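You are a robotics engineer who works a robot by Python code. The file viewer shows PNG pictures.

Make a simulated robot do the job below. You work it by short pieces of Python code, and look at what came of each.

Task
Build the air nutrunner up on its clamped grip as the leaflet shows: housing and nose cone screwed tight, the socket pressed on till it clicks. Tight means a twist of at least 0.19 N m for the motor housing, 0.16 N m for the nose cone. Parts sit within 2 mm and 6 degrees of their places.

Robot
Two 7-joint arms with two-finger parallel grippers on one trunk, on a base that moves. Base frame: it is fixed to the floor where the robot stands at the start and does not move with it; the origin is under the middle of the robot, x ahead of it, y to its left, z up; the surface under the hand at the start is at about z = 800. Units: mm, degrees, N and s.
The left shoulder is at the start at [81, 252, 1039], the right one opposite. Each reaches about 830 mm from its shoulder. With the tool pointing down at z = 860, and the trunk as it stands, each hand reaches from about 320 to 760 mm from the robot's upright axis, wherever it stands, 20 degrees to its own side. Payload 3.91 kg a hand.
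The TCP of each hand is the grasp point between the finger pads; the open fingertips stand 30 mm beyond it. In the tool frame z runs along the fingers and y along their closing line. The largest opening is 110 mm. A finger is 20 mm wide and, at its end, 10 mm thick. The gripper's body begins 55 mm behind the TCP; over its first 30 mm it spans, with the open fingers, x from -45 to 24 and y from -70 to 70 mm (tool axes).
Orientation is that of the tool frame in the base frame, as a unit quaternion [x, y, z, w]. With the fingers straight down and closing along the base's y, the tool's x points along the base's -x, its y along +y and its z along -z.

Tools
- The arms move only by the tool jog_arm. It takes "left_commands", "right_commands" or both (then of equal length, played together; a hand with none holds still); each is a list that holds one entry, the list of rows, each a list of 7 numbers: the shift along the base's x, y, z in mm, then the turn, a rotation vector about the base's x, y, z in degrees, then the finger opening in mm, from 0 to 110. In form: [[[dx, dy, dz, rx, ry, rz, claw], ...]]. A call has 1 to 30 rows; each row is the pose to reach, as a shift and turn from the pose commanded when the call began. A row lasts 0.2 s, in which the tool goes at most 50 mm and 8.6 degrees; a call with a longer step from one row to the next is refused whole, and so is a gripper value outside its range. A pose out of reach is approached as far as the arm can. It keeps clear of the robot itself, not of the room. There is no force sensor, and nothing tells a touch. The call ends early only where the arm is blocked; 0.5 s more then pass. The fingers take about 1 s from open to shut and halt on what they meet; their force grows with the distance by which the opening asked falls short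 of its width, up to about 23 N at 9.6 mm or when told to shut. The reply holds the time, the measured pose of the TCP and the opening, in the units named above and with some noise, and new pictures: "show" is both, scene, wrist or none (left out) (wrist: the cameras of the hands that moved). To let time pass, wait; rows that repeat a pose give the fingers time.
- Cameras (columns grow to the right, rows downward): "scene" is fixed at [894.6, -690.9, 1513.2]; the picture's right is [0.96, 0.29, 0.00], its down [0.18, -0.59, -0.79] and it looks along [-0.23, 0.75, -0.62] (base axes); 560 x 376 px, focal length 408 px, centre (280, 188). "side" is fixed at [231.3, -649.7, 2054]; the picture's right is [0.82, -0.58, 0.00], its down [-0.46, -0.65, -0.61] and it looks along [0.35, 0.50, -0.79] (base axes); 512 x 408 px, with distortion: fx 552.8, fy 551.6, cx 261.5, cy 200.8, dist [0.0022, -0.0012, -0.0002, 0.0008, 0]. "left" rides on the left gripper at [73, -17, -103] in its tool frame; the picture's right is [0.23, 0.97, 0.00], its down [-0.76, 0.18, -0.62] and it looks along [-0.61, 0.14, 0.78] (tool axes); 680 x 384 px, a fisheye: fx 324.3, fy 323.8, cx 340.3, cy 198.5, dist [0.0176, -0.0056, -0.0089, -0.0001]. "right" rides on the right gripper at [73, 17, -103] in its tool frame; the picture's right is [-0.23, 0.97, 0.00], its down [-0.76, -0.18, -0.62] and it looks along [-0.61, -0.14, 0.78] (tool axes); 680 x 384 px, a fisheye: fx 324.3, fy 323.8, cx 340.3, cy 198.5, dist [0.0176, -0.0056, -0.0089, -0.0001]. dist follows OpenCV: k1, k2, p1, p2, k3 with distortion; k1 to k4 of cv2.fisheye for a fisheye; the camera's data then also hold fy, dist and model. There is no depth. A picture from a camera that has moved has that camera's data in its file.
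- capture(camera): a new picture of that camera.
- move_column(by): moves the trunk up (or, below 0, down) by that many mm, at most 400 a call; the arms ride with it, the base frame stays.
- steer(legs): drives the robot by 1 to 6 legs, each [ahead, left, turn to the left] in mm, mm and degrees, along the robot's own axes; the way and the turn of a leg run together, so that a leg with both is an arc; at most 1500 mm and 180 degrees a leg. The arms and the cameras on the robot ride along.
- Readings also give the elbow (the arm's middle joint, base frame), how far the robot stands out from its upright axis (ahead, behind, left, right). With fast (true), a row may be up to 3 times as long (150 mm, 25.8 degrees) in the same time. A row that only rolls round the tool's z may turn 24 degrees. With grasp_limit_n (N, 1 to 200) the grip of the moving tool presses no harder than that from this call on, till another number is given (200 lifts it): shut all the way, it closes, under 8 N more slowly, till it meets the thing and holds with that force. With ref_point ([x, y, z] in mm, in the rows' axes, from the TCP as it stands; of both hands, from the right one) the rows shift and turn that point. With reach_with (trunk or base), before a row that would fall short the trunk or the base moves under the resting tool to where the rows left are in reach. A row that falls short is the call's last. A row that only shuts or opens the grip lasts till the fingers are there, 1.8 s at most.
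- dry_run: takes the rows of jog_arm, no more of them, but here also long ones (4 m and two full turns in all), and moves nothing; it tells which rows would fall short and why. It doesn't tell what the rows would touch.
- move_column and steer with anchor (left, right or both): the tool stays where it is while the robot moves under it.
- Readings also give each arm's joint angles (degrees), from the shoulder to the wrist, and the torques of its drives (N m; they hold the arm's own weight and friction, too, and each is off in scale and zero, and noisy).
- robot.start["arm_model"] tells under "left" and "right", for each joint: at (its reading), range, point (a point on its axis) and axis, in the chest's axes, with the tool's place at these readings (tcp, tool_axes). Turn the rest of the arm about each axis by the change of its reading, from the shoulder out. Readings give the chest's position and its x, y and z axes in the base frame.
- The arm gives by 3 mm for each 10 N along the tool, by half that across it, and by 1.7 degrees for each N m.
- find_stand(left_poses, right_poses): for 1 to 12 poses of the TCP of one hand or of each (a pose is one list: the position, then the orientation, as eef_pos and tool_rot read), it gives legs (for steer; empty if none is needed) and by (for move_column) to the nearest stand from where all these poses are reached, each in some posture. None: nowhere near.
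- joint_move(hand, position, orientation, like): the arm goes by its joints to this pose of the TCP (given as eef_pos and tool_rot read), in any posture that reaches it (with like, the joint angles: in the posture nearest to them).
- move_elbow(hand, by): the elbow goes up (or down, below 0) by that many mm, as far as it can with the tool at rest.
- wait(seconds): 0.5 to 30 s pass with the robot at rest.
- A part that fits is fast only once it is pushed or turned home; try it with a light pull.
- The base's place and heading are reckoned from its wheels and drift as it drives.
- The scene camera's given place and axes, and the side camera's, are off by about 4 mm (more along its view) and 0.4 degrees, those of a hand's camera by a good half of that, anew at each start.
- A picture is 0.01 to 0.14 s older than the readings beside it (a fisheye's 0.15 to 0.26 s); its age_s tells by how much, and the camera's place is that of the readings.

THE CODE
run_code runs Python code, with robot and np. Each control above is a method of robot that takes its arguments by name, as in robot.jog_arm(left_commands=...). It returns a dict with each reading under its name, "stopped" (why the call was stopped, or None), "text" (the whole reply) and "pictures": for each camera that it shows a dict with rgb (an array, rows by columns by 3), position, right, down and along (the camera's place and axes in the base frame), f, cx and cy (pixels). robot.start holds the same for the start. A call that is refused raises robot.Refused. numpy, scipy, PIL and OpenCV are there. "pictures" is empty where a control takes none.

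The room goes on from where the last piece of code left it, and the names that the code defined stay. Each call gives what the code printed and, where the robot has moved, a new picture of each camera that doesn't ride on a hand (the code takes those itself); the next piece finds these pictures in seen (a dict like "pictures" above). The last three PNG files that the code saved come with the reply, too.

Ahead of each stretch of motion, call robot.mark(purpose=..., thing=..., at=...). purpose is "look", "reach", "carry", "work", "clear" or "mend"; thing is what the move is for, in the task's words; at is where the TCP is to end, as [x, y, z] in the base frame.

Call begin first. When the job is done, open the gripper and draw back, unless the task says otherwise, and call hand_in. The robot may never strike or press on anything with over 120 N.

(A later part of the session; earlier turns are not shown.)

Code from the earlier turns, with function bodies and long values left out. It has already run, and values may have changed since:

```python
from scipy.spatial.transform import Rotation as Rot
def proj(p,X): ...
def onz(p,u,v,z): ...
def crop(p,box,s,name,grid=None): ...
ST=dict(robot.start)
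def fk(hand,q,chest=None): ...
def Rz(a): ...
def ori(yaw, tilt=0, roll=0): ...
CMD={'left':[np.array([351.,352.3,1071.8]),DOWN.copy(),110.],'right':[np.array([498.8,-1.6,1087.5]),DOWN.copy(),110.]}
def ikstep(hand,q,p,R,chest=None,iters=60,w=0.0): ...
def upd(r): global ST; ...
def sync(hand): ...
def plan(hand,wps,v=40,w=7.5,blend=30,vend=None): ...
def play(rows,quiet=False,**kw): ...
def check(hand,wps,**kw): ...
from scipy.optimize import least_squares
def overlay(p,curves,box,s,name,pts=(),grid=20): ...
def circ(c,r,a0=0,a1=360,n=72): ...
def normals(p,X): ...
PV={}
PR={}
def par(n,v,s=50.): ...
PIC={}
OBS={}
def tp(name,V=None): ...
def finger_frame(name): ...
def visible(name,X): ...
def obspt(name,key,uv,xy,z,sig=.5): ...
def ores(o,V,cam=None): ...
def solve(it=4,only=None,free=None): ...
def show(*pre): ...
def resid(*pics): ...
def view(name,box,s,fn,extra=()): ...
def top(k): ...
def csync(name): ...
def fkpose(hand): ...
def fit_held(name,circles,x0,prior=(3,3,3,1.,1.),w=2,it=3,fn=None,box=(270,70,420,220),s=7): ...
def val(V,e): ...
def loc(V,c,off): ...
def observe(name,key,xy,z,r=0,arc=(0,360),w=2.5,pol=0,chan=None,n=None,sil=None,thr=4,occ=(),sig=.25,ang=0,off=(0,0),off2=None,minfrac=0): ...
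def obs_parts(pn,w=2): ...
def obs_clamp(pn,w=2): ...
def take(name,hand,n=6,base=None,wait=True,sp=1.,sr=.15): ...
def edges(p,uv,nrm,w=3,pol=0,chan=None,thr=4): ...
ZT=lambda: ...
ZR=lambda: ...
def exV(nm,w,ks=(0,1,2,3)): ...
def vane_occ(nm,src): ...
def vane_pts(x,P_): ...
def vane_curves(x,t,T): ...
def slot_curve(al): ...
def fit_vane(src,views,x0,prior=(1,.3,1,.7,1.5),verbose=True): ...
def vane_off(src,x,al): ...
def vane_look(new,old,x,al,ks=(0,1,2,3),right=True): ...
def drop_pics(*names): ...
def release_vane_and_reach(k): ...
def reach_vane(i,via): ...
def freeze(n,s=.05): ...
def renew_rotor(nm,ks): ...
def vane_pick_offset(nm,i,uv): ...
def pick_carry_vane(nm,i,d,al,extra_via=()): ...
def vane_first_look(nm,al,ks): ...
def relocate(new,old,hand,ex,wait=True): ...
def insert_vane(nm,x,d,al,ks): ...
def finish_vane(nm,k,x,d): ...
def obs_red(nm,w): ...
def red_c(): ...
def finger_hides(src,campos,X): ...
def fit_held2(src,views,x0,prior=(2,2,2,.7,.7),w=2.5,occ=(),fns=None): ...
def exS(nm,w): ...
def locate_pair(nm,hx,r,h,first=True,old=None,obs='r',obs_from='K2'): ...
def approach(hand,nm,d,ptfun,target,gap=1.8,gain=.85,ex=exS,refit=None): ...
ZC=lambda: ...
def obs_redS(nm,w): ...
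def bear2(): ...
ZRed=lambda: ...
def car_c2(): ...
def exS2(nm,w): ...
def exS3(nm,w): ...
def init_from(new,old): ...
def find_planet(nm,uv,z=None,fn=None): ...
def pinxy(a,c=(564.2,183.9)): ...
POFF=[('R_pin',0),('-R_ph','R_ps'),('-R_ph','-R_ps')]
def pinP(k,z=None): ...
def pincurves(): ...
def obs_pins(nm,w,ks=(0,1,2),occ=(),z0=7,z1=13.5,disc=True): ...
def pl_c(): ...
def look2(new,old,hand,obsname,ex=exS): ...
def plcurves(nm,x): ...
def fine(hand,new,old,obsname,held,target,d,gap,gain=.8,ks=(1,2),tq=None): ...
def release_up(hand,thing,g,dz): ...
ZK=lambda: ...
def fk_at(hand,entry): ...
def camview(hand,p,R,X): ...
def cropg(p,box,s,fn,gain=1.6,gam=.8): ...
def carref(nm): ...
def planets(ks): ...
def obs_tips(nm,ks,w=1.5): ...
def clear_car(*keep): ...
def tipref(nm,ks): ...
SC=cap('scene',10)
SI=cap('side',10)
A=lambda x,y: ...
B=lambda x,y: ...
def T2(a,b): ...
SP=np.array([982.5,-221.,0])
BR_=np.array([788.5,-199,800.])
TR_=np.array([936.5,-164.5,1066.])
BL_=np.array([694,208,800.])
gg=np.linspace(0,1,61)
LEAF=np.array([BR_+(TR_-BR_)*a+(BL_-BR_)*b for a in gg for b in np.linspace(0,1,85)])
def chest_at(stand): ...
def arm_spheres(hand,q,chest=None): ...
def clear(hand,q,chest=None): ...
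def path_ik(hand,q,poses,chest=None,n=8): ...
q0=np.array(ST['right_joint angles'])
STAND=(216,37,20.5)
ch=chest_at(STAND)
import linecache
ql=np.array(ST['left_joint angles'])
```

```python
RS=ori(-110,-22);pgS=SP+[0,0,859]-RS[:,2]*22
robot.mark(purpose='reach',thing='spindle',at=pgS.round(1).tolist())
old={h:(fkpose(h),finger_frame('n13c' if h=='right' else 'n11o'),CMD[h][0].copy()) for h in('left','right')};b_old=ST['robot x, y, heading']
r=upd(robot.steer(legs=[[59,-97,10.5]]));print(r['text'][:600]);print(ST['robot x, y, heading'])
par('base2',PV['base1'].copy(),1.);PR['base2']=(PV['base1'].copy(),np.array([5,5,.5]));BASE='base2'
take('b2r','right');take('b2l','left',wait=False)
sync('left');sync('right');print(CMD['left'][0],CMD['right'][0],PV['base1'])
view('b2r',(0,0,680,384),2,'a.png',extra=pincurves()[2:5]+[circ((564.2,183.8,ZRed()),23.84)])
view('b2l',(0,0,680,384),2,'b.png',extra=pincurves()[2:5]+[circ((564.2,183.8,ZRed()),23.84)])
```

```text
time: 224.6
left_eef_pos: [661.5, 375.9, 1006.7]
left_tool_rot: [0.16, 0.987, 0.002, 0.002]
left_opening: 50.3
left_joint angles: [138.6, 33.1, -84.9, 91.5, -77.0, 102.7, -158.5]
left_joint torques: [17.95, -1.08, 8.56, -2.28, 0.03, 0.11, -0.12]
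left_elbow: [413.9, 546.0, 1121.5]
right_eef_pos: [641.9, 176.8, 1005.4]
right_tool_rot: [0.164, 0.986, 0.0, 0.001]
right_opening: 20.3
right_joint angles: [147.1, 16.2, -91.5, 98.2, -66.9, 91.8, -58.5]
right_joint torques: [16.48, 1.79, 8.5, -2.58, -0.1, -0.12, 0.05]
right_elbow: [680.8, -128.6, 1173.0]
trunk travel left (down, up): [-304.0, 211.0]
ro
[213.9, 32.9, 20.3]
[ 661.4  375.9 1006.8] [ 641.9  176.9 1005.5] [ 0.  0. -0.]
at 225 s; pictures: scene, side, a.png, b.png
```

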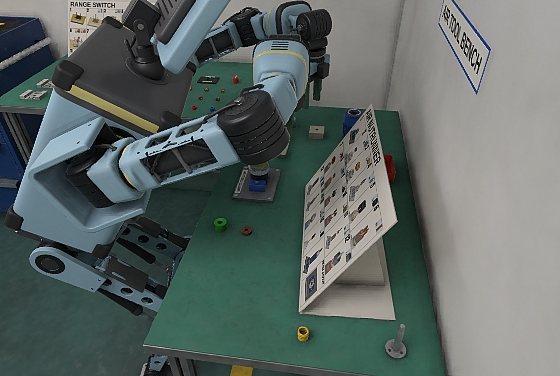

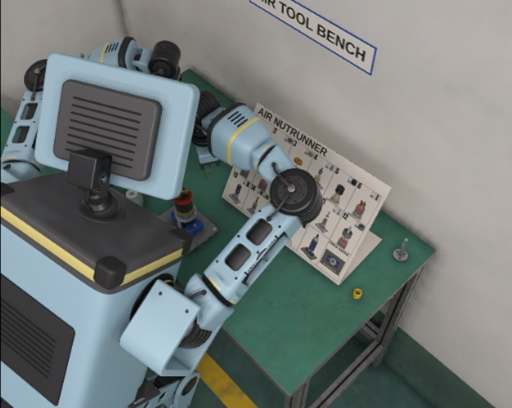

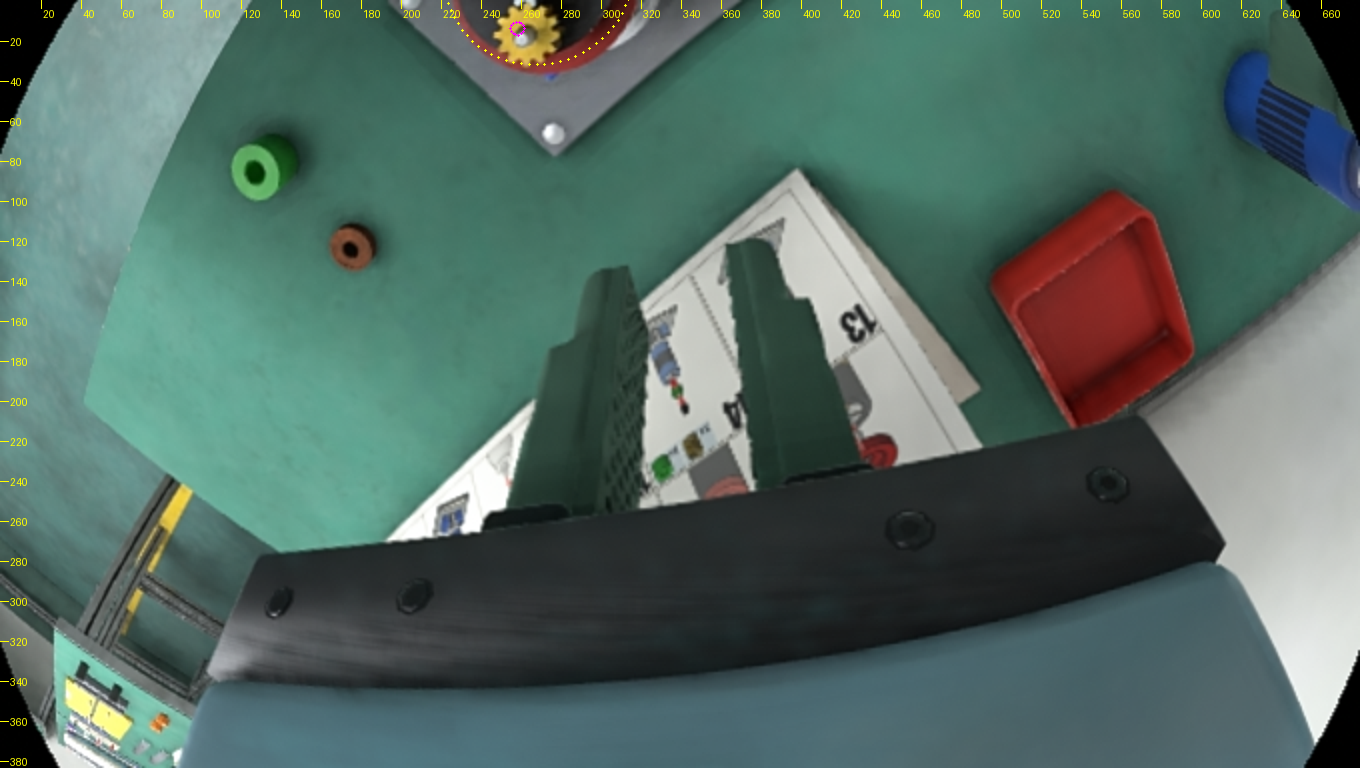

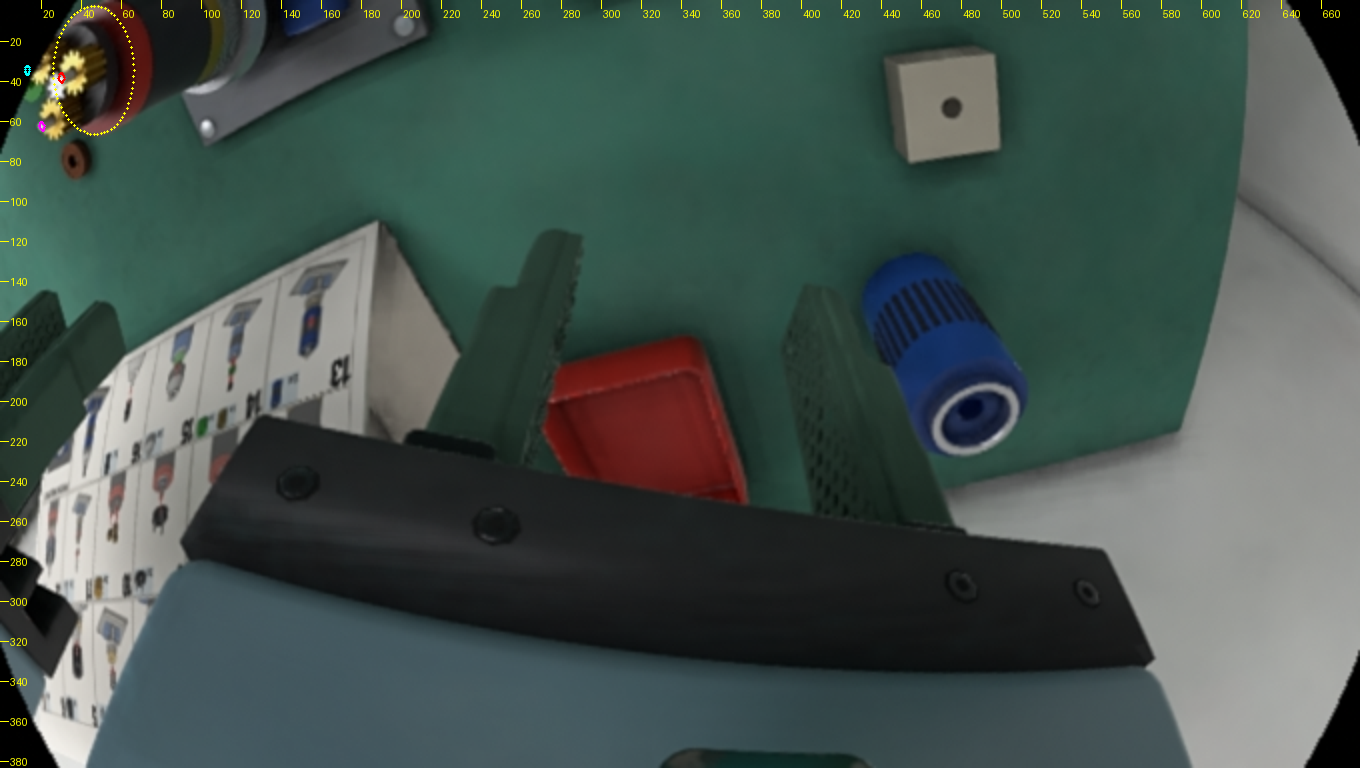

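```python
def obspt2(name,key,uv,X,sig=.5):
    k='fix_'+name+key;par(k,X[:2],.01);obspt(name,key,uv,k,float(X[2]),sig)
def boltP(o): return np.r_[loc(PV,dict(xy='grip',ang='ca'),o)[:2],val(PV,('zt','h_bo'))]
obspt('b2r','pb',(175.2,124.3),'brown',top('brown'),1.);obspt('b2r','pg',(127.4,86.2),'green',top('green'),1.)
obspt2('b2r','b1',(276,66.2),boltP(('bx','-by')),1.)
obspt('b2l','pb',(36.3,80.2),'brown',top('brown'),1.);obspt2('b2l','b1',(103.2,63.7),boltP(('bx','-by')),1.);obspt2('b2l','b2',(201.3,12.7),boltP(('bx','by')),1.)
solve(5,only=['b2r','b2l'],free=['base2','d_b2r','d_b2l']);show('base2','d_b2');resid('b2r','b2l')
drop_pics('b2r','b2l')
for w in (3,2,1.5):
    for nm in('b2r','b2l'): obs_clamp(nm,w);obs_parts(nm,w)
    obspt('b2r','pb',(175.2,124.3),'brown',top('brown'),1.);obspt('b2l','pb',(36.3,80.2),'brown',top('brown'),1.)
    solve(3,only=['b2r','b2l'],free=['base2','d_b2r','d_b2l'])
show('base2','d_b2');freeze('base2',.3)
view('b2r',(100,0,400,150),4,'a.png',extra=pincurves()[2:5]+[circ((564.2,183.8,ZRed()),23.84)])
view('b2l',(0,0,240,120),5,'b.png',extra=pincurves()[2:5]+[circ((564.2,183.8,ZRed()),23.84)])
crop(cropg(PIC['b2l'],None,None,None,1.4),(415,115,530,240),8,'c.png',grid=10)
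print(finger_frame('b2r')[0],finger_frame('b2l')[0])
```

```text
base2 [-1.3, 0.44, -0.27] +- [0.99, 1.07, 0.25]
d_b2r [-0.63, 0.04, 0.19, -0.01, 0.05, -0.06] +- [0.87, 0.88, 0.92, 0.14, 0.14, 0.14]
d_b2l [0.58, -0.02, 0.34, -0.06, -0.04, 0.08] +- [0.87, 0.88, 0.92, 0.13, 0.14, 0.14]
('b2r', 'pb') 2 -0.17 0.33; ('b2r', 'pg') 2 -0.59 0.6; ('b2r', 'b1') 2 0.19 0.23; ('b2l', 'pb') 2 0.08 0.48; ('b2l', 'b1') 2 0.43 0.55; ('b2l', 'b2') 2 -0.03 0.29; 
base2 [-1.55, 0.4, -0.09] +- [0.81, 0.85, 0.15]
d_b2r [-1.05, 0.01, -0.05, -0.02, 0.07, 0.01] +- [0.8, 0.8, 0.93, 0.14, 0.14, 0.13]
d_b2l [0.99, 0.01, 0.55, -0.09, -0.06, 0.06] +- [0.8, 0.8, 0.8, 0.11, 0.14, 0.13]
[ 639.8  178.1 1005.3] [ 657.3  377.2 1010. ]
at 225 s; pictures: a.png, b.png, c.png
```

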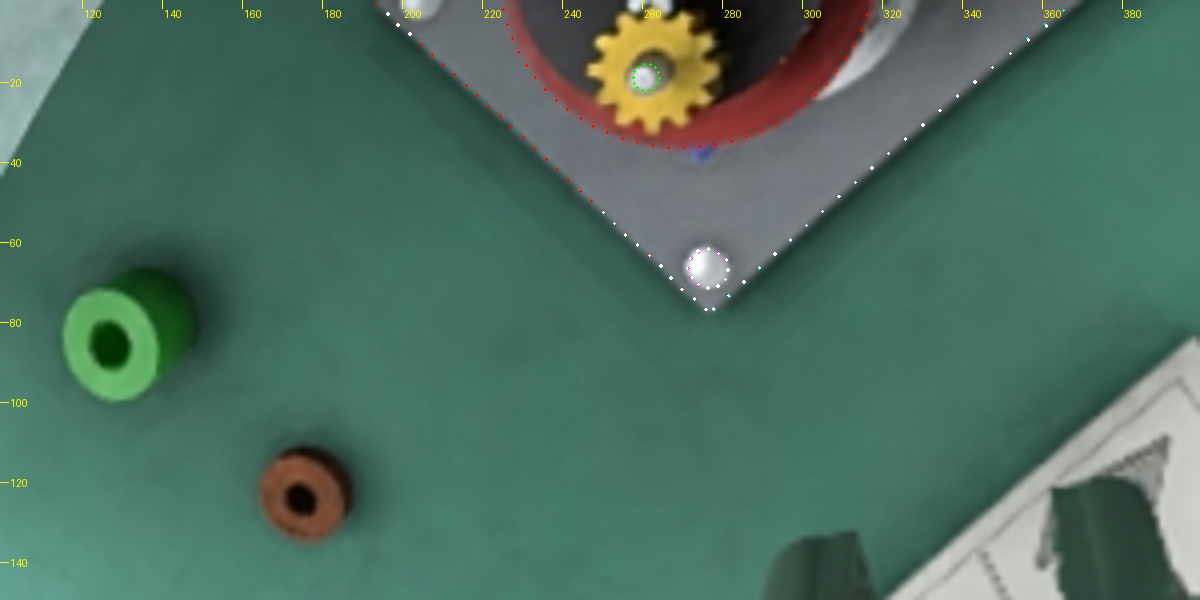

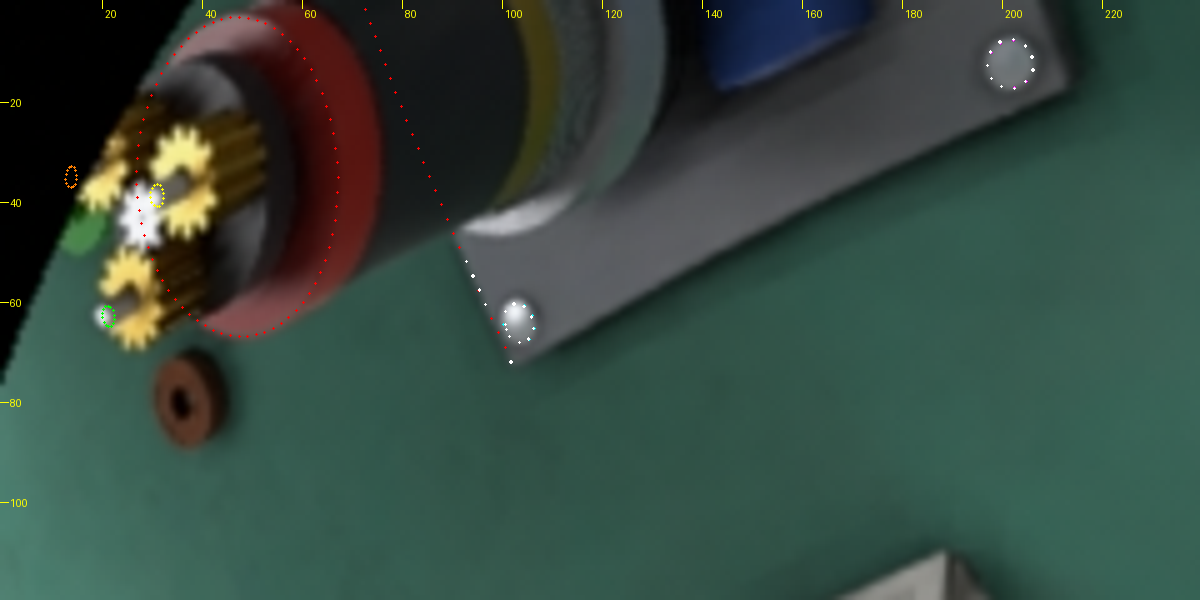

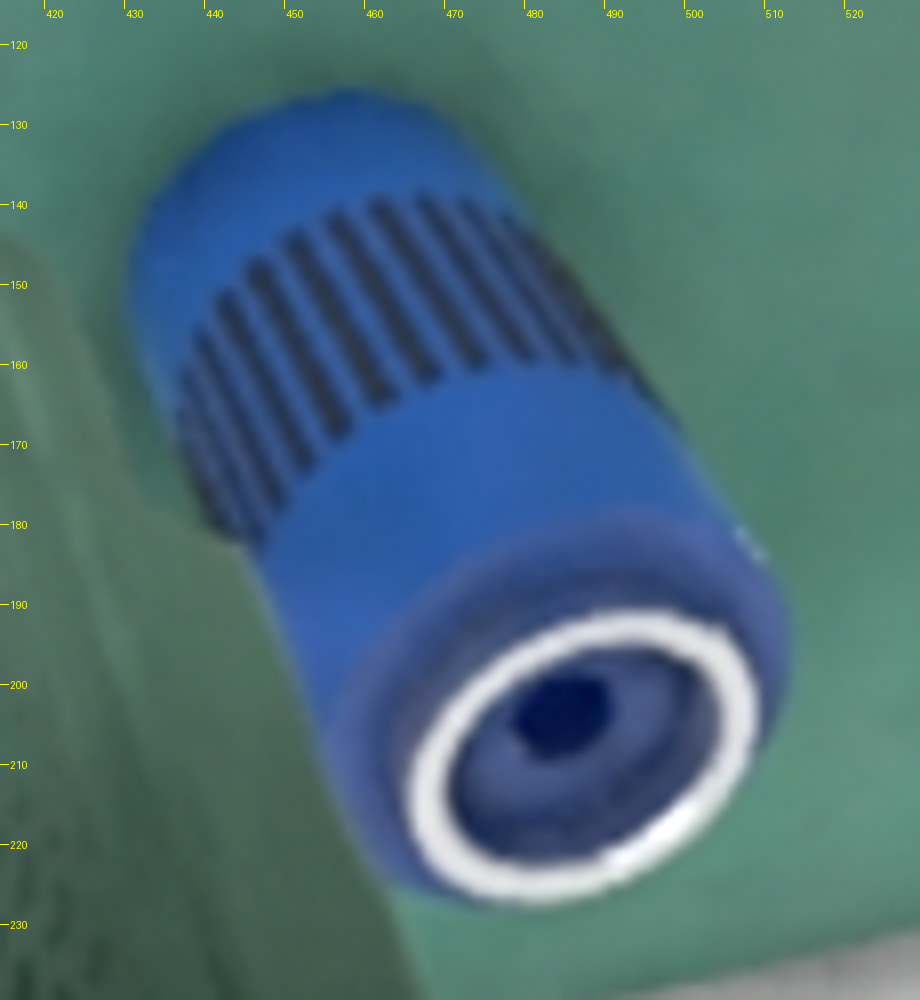

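```python
csync('b2r');csync('b2l');drop_pics('b2r','b2l')
pre=pgS-RS[:,2]*62
Rw=[((700,-130,1010),ori(-55,-6),26),((860,-325,990),ori(-105,-20),32),(pre,RS,34)]
RRing=ori(15);prg=np.r_[PV['ring'],905.]
Lw=[((580,500,960),ori(5),64),(prg,RRing,68)]
check('right',Rw);check('left',Lw)
Rr=plan('right',Rw);Lr=plan('left',Lw);print(len(Rr),len(Lr),PV['ring'])
q=np.array(ST['right_joint angles']);w=[]
for p,R,g in Rr:
    q,e,m,pts=ikstep('right',q,p,R,None,25,0.);c=clear('right',q);w.append((c['leaf'][0],c['wall'][0]))
print(w,q.round(0))
```

```text
20 rows; every row is in reach
7 rows; every row is in reach
20 7 [543.5 540.7]
[(113, 292), (114, 287), (116, 282), (117, 278), (119, 274), (120, 270), (120, 267), (121, 264), (114, 254), (100, 238), (85, 223), (72, 209), (69, 193), (78, 177), (95, 161), (95, 136), (76, 104), (58, 73), (55, 48), (56, 36)] [ 138.   61. -101.   57.  -67.   82.  -55.]
at 225 s; pictures: scene, side
```

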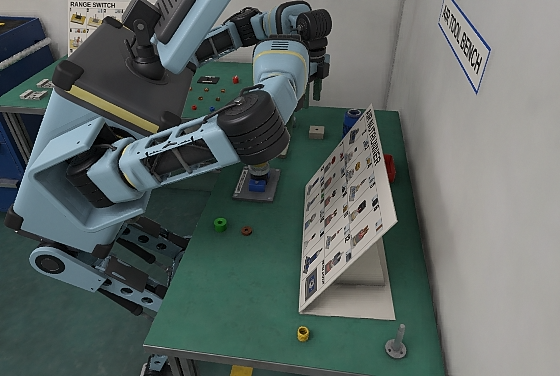

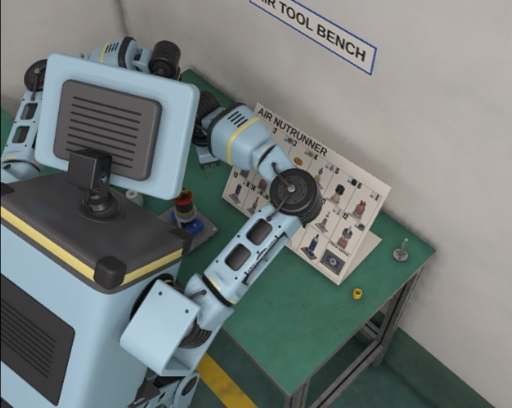

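```python
robot.mark(purpose='reach',thing='spindle',at=pgS.round(1).tolist())
play({'right':Rr,'left':Lr})
take('s1','right');take('s1l','left',wait=False);init_from('s1l','b2l');init_from('s1','b2r')
print(finger_frame('s1')[0],PV['d_s1'],finger_frame('s1l')[0],PV['d_s1l'],clear('right',ST['right_joint angles']))
crop(PIC['s1'],(0,0,680,384),2,'a.png',grid=20)
crop(cropg(PIC['s1l'],None,None,None,1.3),(0,0,680,384),2,'b.png',grid=20)
```

```text
right t 229.5 pos [ 973.5 -250.8  936.6] meas-cmd [1.76, -0.23, -0.28] drot [0.22, 0.19, 0.05] open 33.5 q [136.0, 61.0, -97.0, 55.0, -69.0, 84.0, -56.0]
left t 229.5 pos [547.5 539.3 902.7] meas-cmd [3.96, -1.44, -2.3] drot [0.34, 0.04, 0.06] open 67.6 q [131.0, 65.0, -90.0, 108.0, -86.0, 95.0, -142.0]
[ 971.7 -249.9  936.9] [-1.   2.  -1.3  0.1  0.1  0.2] [545.  540.8 904.7] [ 0.7 -0.4  0.9  0.  -0.1 -0. ] {'leaf': (59, 'cam'), 'wall': (35, 'cam'), 'table': (86, 'fing')}
at 230 s; pictures: scene, side, a.png, b.png
```

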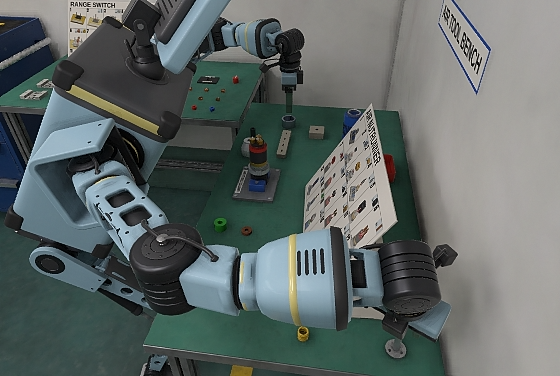

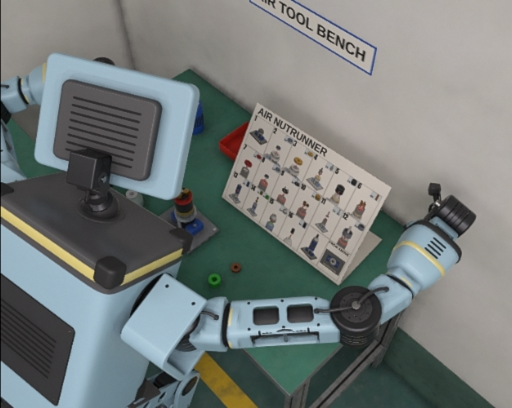

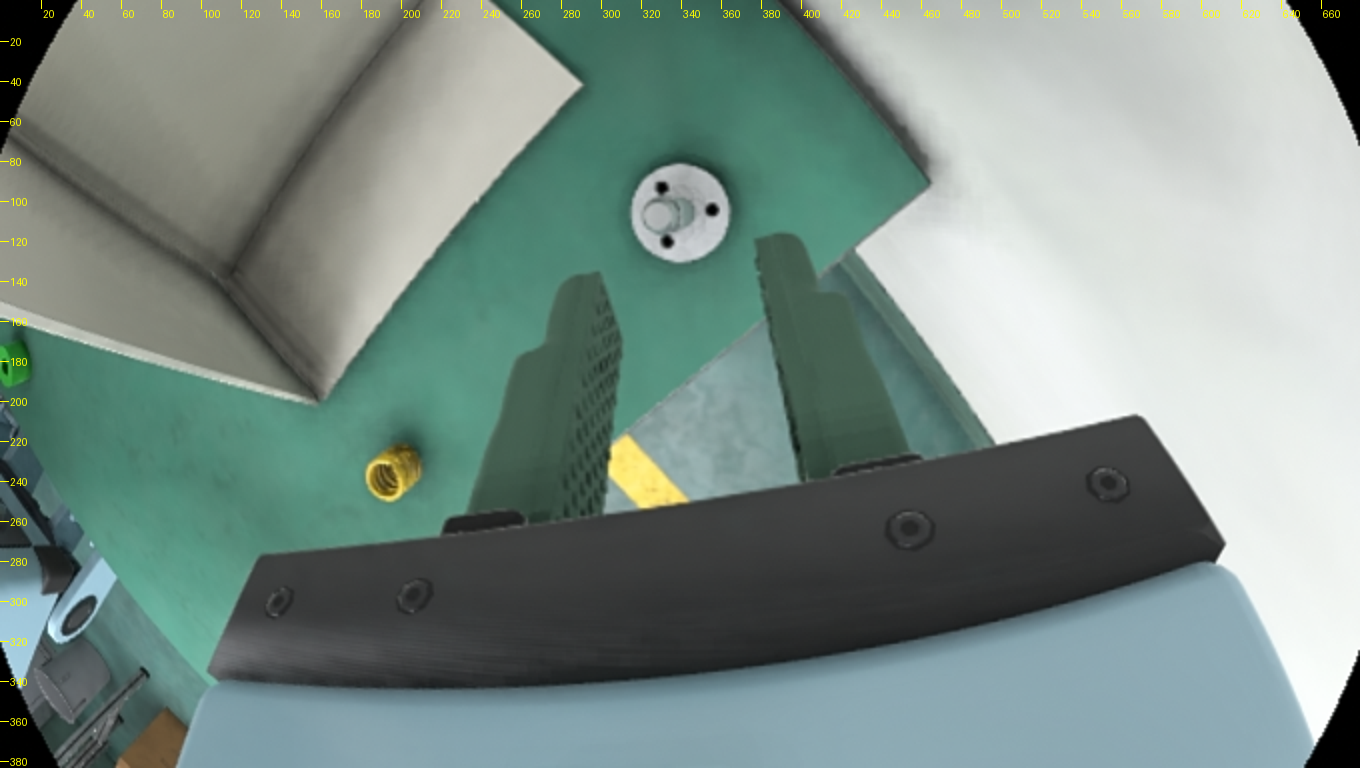

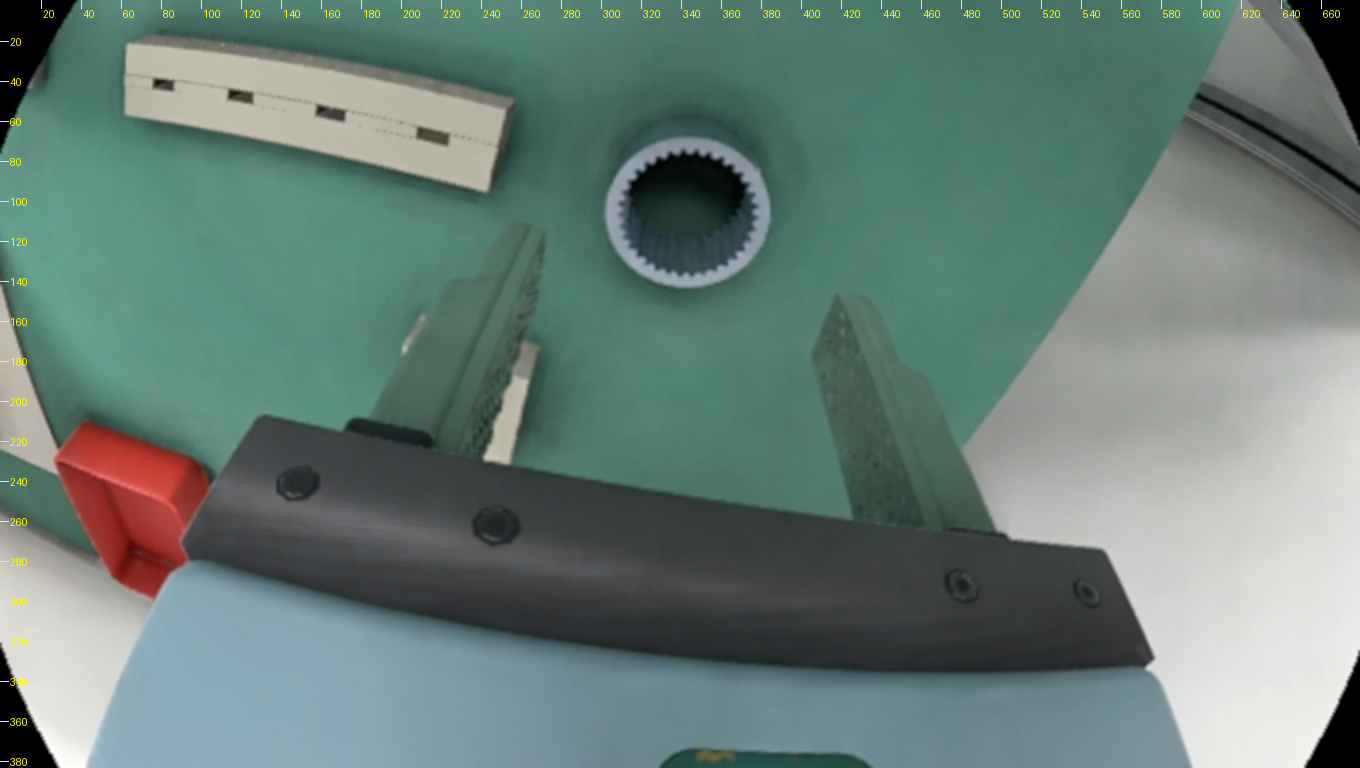

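```python
def fit_circle(nm,c,r,z,arc=(0,360),w=2.5,pol=-1,chan=None,fixr=False,n=48,thr=4,p=None):
    q=p or tp(nm);x=np.r_[c[:2],r];pic=PIC[nm] if p is None else p
    for it in range(3):
        dv=q['position'][:2]-x[:2];a0=np.degrees(np.arctan2(dv[1],dv[0]))
        f=lambda v:circ(np.r_[v[:2],z],r if fixr else v[2],a0+arc[0],a0+arc[1]-(360/n if arc[1]-arc[0]>=360 else 0),n)
        X=f(x);u,nr=normals(q,X);out=proj(q,X+.05*(X-np.r_[x[:2],z]))-u;nr*=np.sign((out*nr).sum(1))[:,None]
        e,ok,b=edges(pic,u,nr,w if it==0 else 1.5,pol,chan,thr)
        if p is None: ok&=visible(nm,X)
        S=least_squares(lambda v:np.r_[((proj(q,f(v))-e)*nr).sum(1)[ok],(v[2]-r)*.01],x,loss='cauchy',f_scale=.4);x=S.x
    return x,int(ok.sum()),round(float(np.sqrt(np.mean(S.fun**2))),2)
q=tp('s1');zf=ZT()+5
fl=fit_circle('s1',onz(q,339.8,106,zf),19,zf);print('flange',fl)
hs=[fit_circle('s1',onz(q,u,v,zf),2.5,zf,pol=1,n=16,w=1.5) for u,v in [(330.5,93.5),(355.7,104.6),(333.2,120.5)]]
for h_ in hs: dd=h_[0][:2]-fl[0][:2];print(h_,np.hypot(*dd).round(2),np.degrees(np.arctan2(dd[1],dd[0])).round(1))
print('top at 876',onz(q,328.8,107.2,876),'cam',q['position'],'wall',onz(q,465,91,800),onz(q,388,0,800),'spring',onz(q,193.5,238,821))
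overlay(q,[circ(np.r_[fl[0][:2],zf],fl[0][2])]+[circ(np.r_[h_[0][:2],zf],h_[0][2],n=12) for h_ in hs]+[circ(np.r_[fl[0][:2],876],4.5,n=24)],(305,72,375,142),14,'a.png')
ql_=tp('s1l');zr=PV['zt'][0]+PV['h_ring'][0]
rg=fit_circle('s1l',onz(ql_,343.5,106,zr),24,zr);print('ring',rg,zr,PV['ring'],fit_circle('s1l',rg[0],24,ZT(),arc=(-50,50),pol=0,fixr=True,thr=2))
print('rack',[onz(ql_,u,v,822).round(0) for u,v in [(257,50),(244,96),(62,57)]])
overlay(cropg(ql_,None,None,None,1.3),[circ(np.r_[rg[0][:2],zr],rg[0][2]),circ(np.r_[rg[0][:2],ZT()],rg[0][2]),circ(np.r_[rg[0][:2],zr],19.7)],(290,45,400,155),9,'b.png')
crop(q,(305,72,375,142),14,'c.png')
```

```text
flange (array([ 975.7, -220.1,   18.7]), 48, 0.15)
(array([ 975. , -208. ,    2.7]), 16, 0.17) 12.1 93.3
(array([ 986.8, -225.4,    2.8]), 16, 0.08) 12.41 -25.7
(array([ 965.6, -227. ,    2.8]), 16, 0.11) 12.24 -145.6
top at 876 [ 975.9 -219.8  876. ] cam [ 995.5 -228.5 1056.1] wall [1067.8 -259.   800. ] [1052.8 -166.5  800. ] spring [ 807.9 -244.6  821. ]
ring (array([544.8, 541.9,  24.2]), 48, 0.14) 826.9846045344414 [543.5 540.7] (array([544.2, 541.4,  24. ]), 48, 0.41)
rack [array([537., 482., 822.]), array([567., 485., 822.]), array([590., 342., 822.])]
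at 230 s; pictures: a.png, b.png, c.png
```

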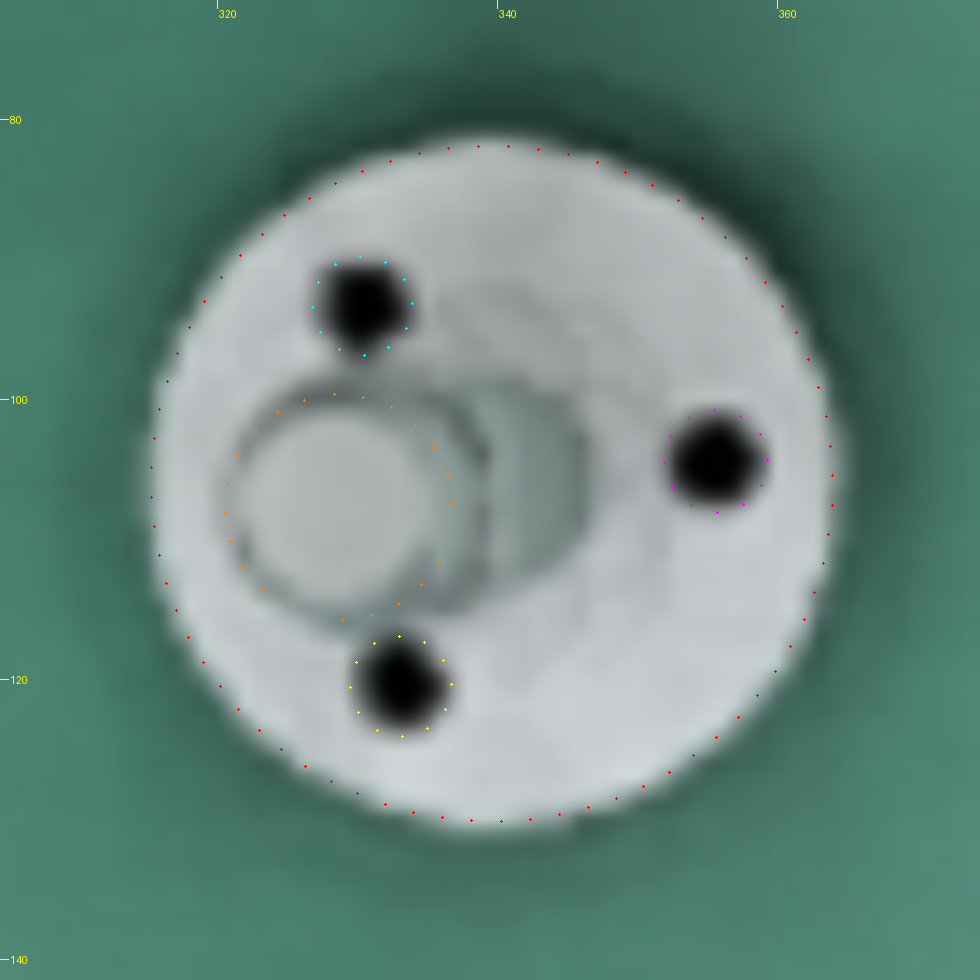

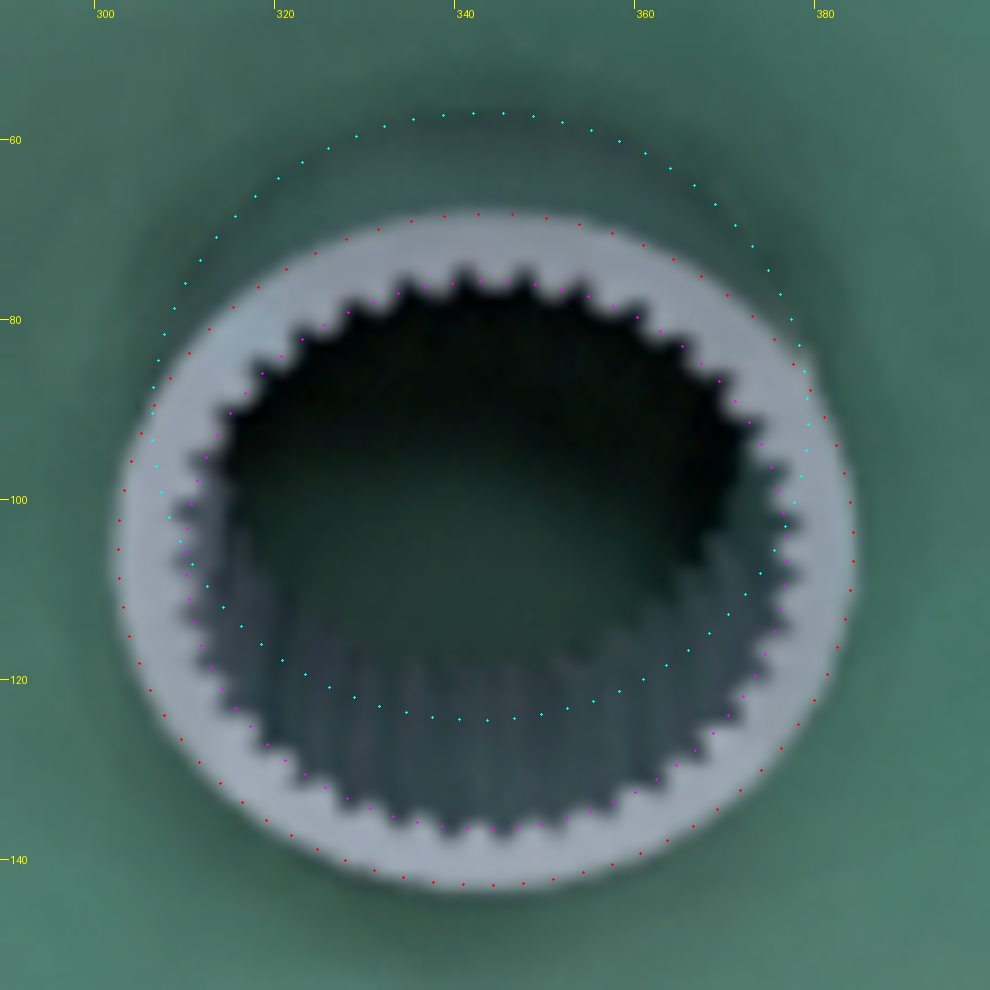

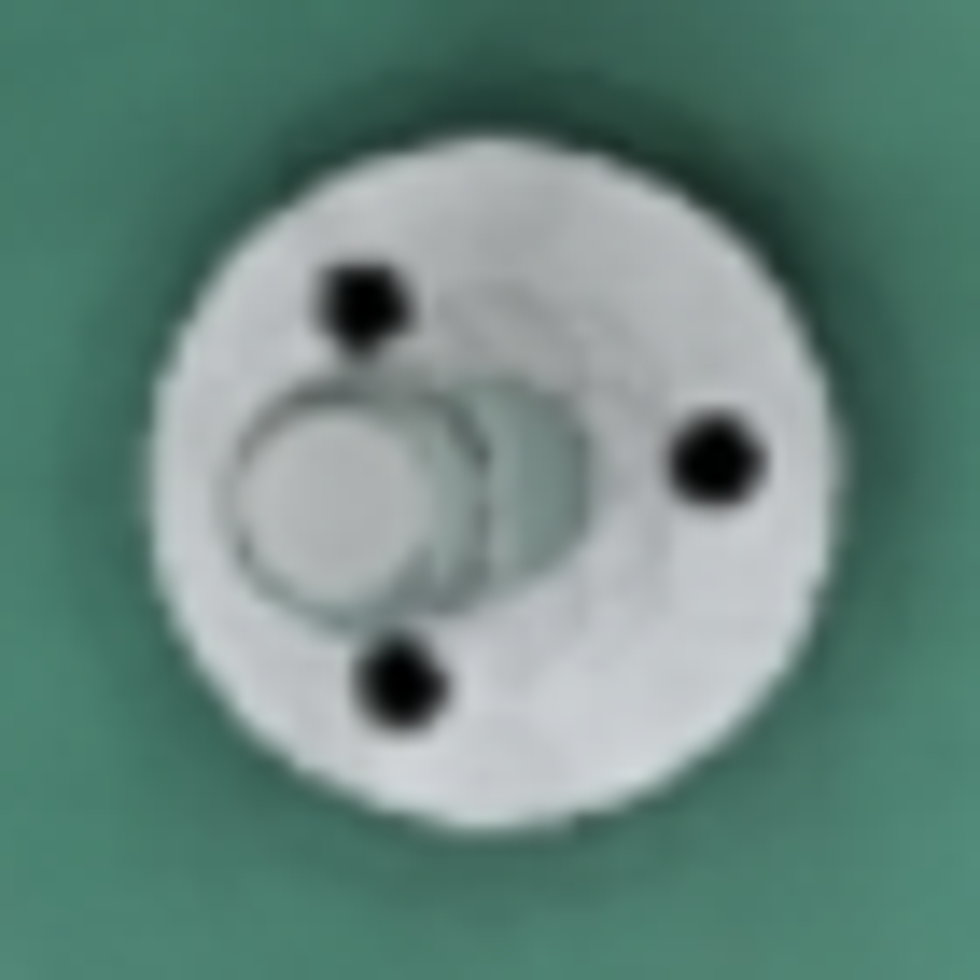

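```python
csync('s1');csync('s1l')
SP=np.array([975.8,-220.05,0]);AH=94.0
pgS=SP+[0,0,857]-RS[:,2]*22
pgR=np.array([544.7,541.8,zr-11+31.6])
Rr=plan('right',[(pgS-RS[:,2]*32,RS,30),(pgS,RS,24)],v=20)+[(pgS,RS,14),(pgS,RS,2),(pgS,RS,2)]
Lr=plan('left',[(pgR,RRing,62)],v=20);Lr+=[(pgR,RRing,54),(pgR,RRing,41),(pgR,RRing,41)]
q=np.array(ST['right_joint angles']);q,e,m,pts=ikstep('right',q,pgS,RS,None,25,0.);print(clear('right',q),len(Rr),len(Lr))
robot.mark(purpose='reach',thing='spindle',at=pgS.round(1).tolist())
play({'right':Rr,'left':Lr})
take('s2','right');take('s2l','left',wait=False);init_from('s2l','s1l');init_from('s2','s1')
print(finger_frame('s2')[0],pgS,finger_frame('s2l')[0],pgR)
q=tp('s2')
overlay(q,[circ(SP+[0,0,zf],18.8)]+[circ(SP+[12.3*np.cos(np.radians(AH+120*k)),12.3*np.sin(np.radians(AH+120*k)),zf],2.7,n=12) for k in range(3)]+[circ(SP+[0,0,876],4.5,n=24)],(285,70,400,185),9,'a.png')
overlay(cropg(tp('s2l'),None,None,None,1.3),[circ(np.r_[rg[0][:2],zr],24.1),circ(np.r_[rg[0][:2],ZT()],24.1)],(270,60,420,210),7,'b.png')
```

```text
{'leaf': (42, 'body'), 'wall': (32, 'cam'), 'table': (27, 'fing')} 7 7
right t 232.3 pos [ 973.3 -230.6  876.2] meas-cmd [0.32, -2.81, -1.2] drot [0.28, 0.02, -0.4] open 10.7 q [129.0, 61.0, -99.0, 60.0, -68.0, 75.0, -53.0]
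left t 232.3 pos [545.8 539.8 843.3] meas-cmd [1.1, -2.0, -4.28] drot [0.21, 0.14, 0.17] open 46.6 q [124.0, 66.0, -93.0, 109.0, -91.0, 88.0, -142.0]
[ 970.9 -227.3  878. ] [ 973.  -227.8  877.4] [543.6 541.3 846.9] [544.7 541.8 847.6]
at 233 s; pictures: scene, side, a.png, b.png
```

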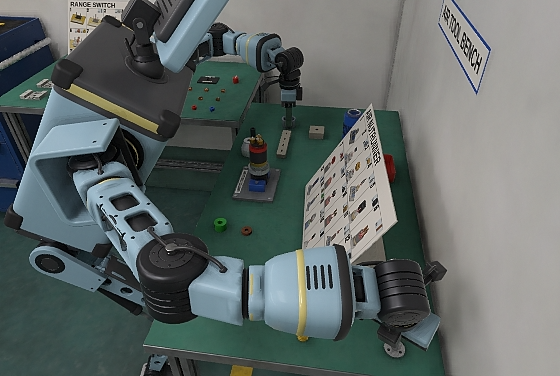

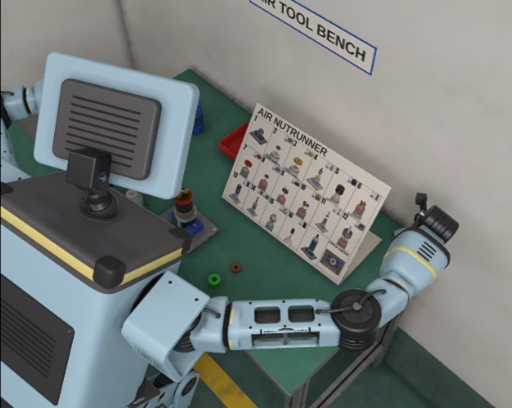

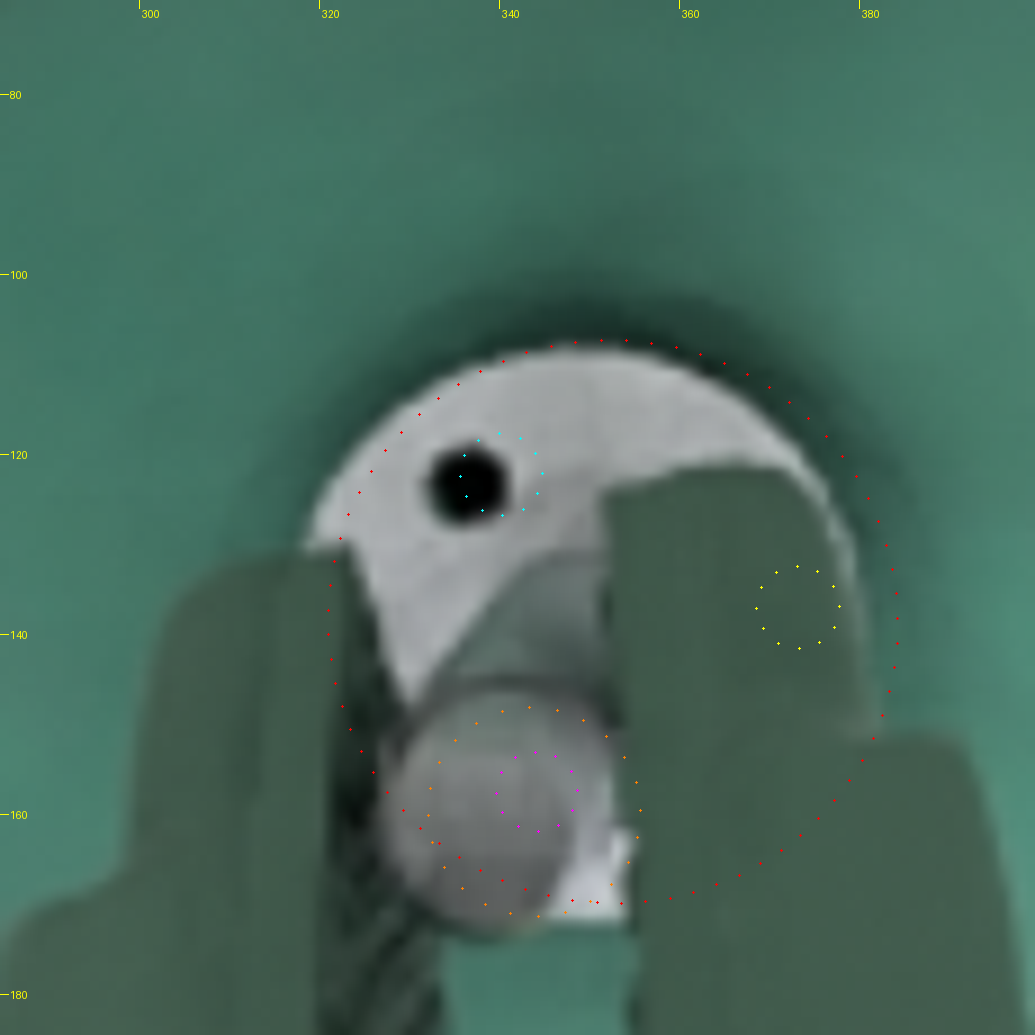

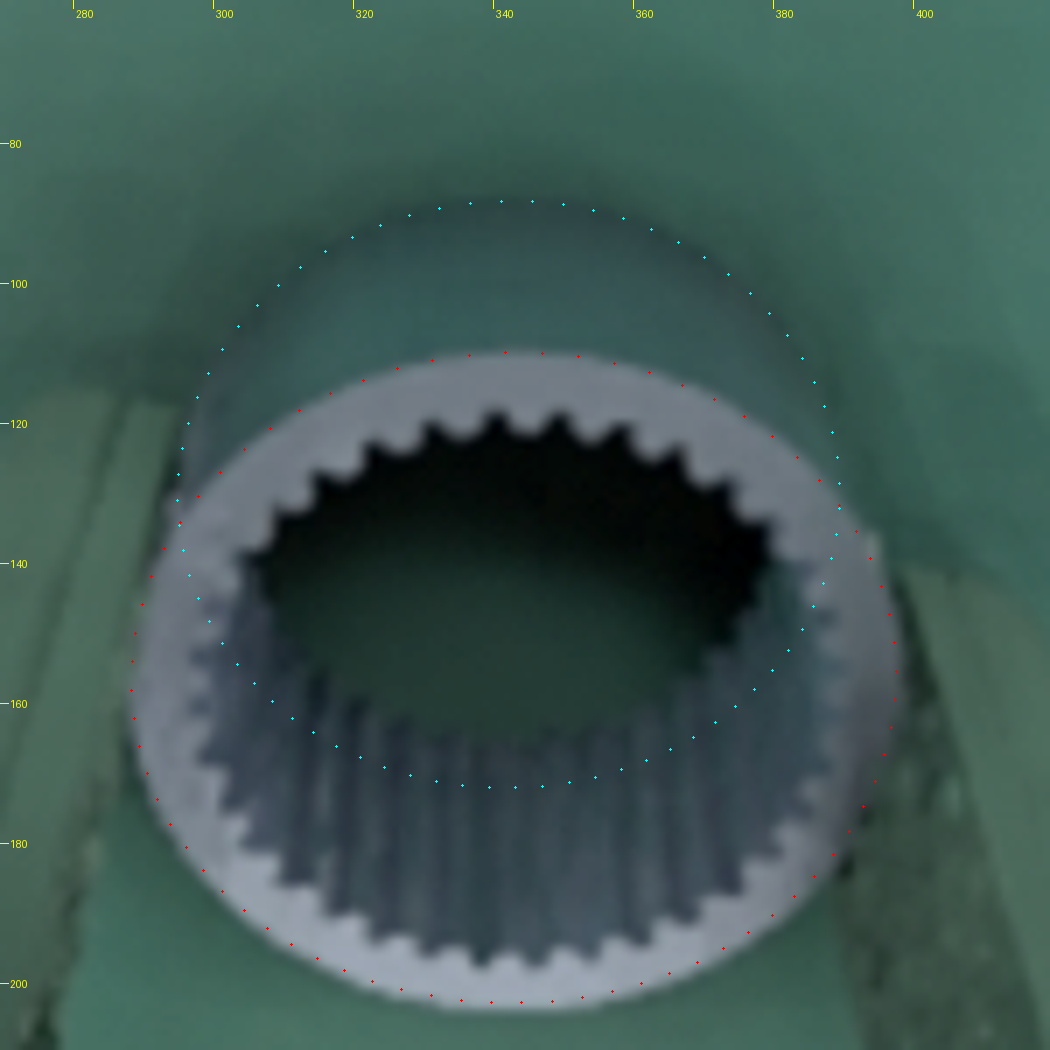

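```python
fl2=fit_circle('s2',SP[:2]+[-2,.5],18.8,zf,fixr=True,w=4,n=90);print(fl2)
h2=fit_circle('s2',onz(q,336.5,123.3,zf),2.7,zf,pol=1,n=16,w=1.5);dd=h2[0][:2]-fl2[0][:2];print(h2,np.hypot(*dd),np.degrees(np.arctan2(dd[1],dd[0])))
t,T=finger_frame('s2');cF=(np.r_[fl2[0][:2],zf]-t)@T;Rs=T.T@Rz(AH);print('cF',cF,'axis at z=22:',cF+Rs[:,2]*(cF[2]-22)/-Rs[2,2])
# ring
t,T=finger_frame('s2l');x0=(np.r_[rg[0][:2],zr]-t)@T
def ring_c(): return [(24.1,0,(110,250),dict(pol=-1)),(24.1,0,(-70,70),dict(pol=-1)),(24.1,26.6,(-50,50),dict(chan=(0,.6,-1),thr=1.5))]
hg=fit_held('s2l',ring_c()[:2],x0,prior=(1,1,1,.3,.3));print(x0)
def obs_tips(nm,ks,w=1.5):
    for k in ks: observe(nm,f'tip{k}','carS',top('grip')+('h_carS','h_pinS'),'r_ptip',w=w,chan=(0,0,-1),ang='a_car',off=POFF[k],n=14,sig=.3,minfrac=.6)
clear_car()
for w in (1.8,1.3):
    obs_tips('n13c',(0,1,2),w);obs_tips('n13co',(1,),w)
    observe('n13c','carSt','carS',top('grip')+('h_carS',),'r_carS',arc=(100,260),w=w,pol=1,chan=(1,-.5,0),occ=[(pinP(k)[:2],8.3,944,955) for k in range(3)])
    solve(3,only=['n13c','n13co'],free=['carS','a_car','r_ptip','d_n13c'])
show('carS','a_car','r_ptip')
for k,o in OBS.items():
    if k[0] in('n13c','n13co') and k[1][:3] in('tip','car'): r=ores(o,PV);print(k,len(r),np.median(r).round(2),r.std().round(2),end='; ')
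print()
def spindle_tcp(P,ang):
    Rt=Rz(ang)@Rs.T;return np.array(P,float)-Rt@cF,Rt
aT=PV['a_car'][0]+120
hovS,RSp=spindle_tcp(np.r_[PV['carS'],960.1+10+5],aT);print(hovS,np.degrees(np.arctan2(-RSp[1,0],-RSp[0,0])))
csync('s2');csync('s2l');c,Rc,_=CMD['right']
Rmid=lambda f: Rz(f*(aT-AH))@Rc
Rw=[(c+[-3,-8,45],Rc,None,18),((860,-325,985),Rmid(.1),None),((690,-130,1040),Rmid(.55),None),(hovS+[15,-60,4],Rmid(.97),None),(hovS,RSp,None)]
OBL=np.array([560,388,992.])
Lw=[(CMD['left'][0]+[0,0,55],None,None,20),(OBL,ori(-22),None)]
check('right',Rw);check('left',Lw)
Rr=plan('right',Rw);Lr=plan('left',Lw);print(len(Rr),len(Lr))
qq=np.array(ST['right_joint angles']);w=[]
for p,R,g in Rr:
    qq,e,m,pts=ikstep('right',qq,p,R,None,25,0.);cl=clear('right',qq);w.append((cl['leaf'][0],cl['wall'][0],round(np.linalg.norm(LEAF-(p+R@cF),axis=1).min()-20)))
print(w,qq.round(0));print(camview('left',OBL,ori(-22),[pinP(1),pinP(1)+[0,0,70],[564,184,810]]))
```

```text
(array([ 973.5, -219.6,   18.8]), 35, 0.27)
(array([ 972.6, -207.3,    2.9]), 16, 0.13) 12.3287018417703 94.00473042914138
cF [-19.6  -0.1  70.3] axis at z=22: [-0.1 -0.2 22. ]
held [-0.92, 0.27, 18.81, 0.13, -0.05] [(45, 0.01), (47, -0.0)]
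[-1.4  0.2 19.9]
carS [562.89, 183.84] +- [0.1, 0.12]
a_car [88.55] +- [0.21]
r_ptip [1.25] +- [0.03]
('n13c', 'tip0') 14 -0.16 0.27; ('n13c', 'tip1') 14 0.2 0.1; ('n13c', 'tip2') 14 -0.12 0.4; ('n13co', 'tip1') 14 0.04 0.19; ('n13c', 'carSt') 22 0.41 0.38; 
[ 571.   184.7 1047.7] 4.265311196696919
23 rows; every row is in reach
9 rows; every row is in reach
23 9
[(39, 35, 134), (40, 37, 126), (41, 52, 112), (50, 80, 96), (73, 108, 93), (94, 137, 102), (93, 161, 94), (78, 178, 73), (75, 194, 63), (84, 208, 70), (97, 222, 89), (108, 238, 108), (123, 251, 127), (133, 258, 140), (138, 262, 147), (144, 266, 154), (151, 271, 161), (159, 276, 167), (168, 280, 174), (178, 284, 180), (183, 288, 183), (186, 290, 183), (186, 292, 183)] [145.  13. -86.  93. -46.  94. -79.]
([[46.0, 189.0], [-8.0, 261.0], [146.0, 109.0]], [294.0, 354.0, 211.0], 'az', 107, 'el', 30, 'dist', 265)
at 233 s; pictures: scene, side
```

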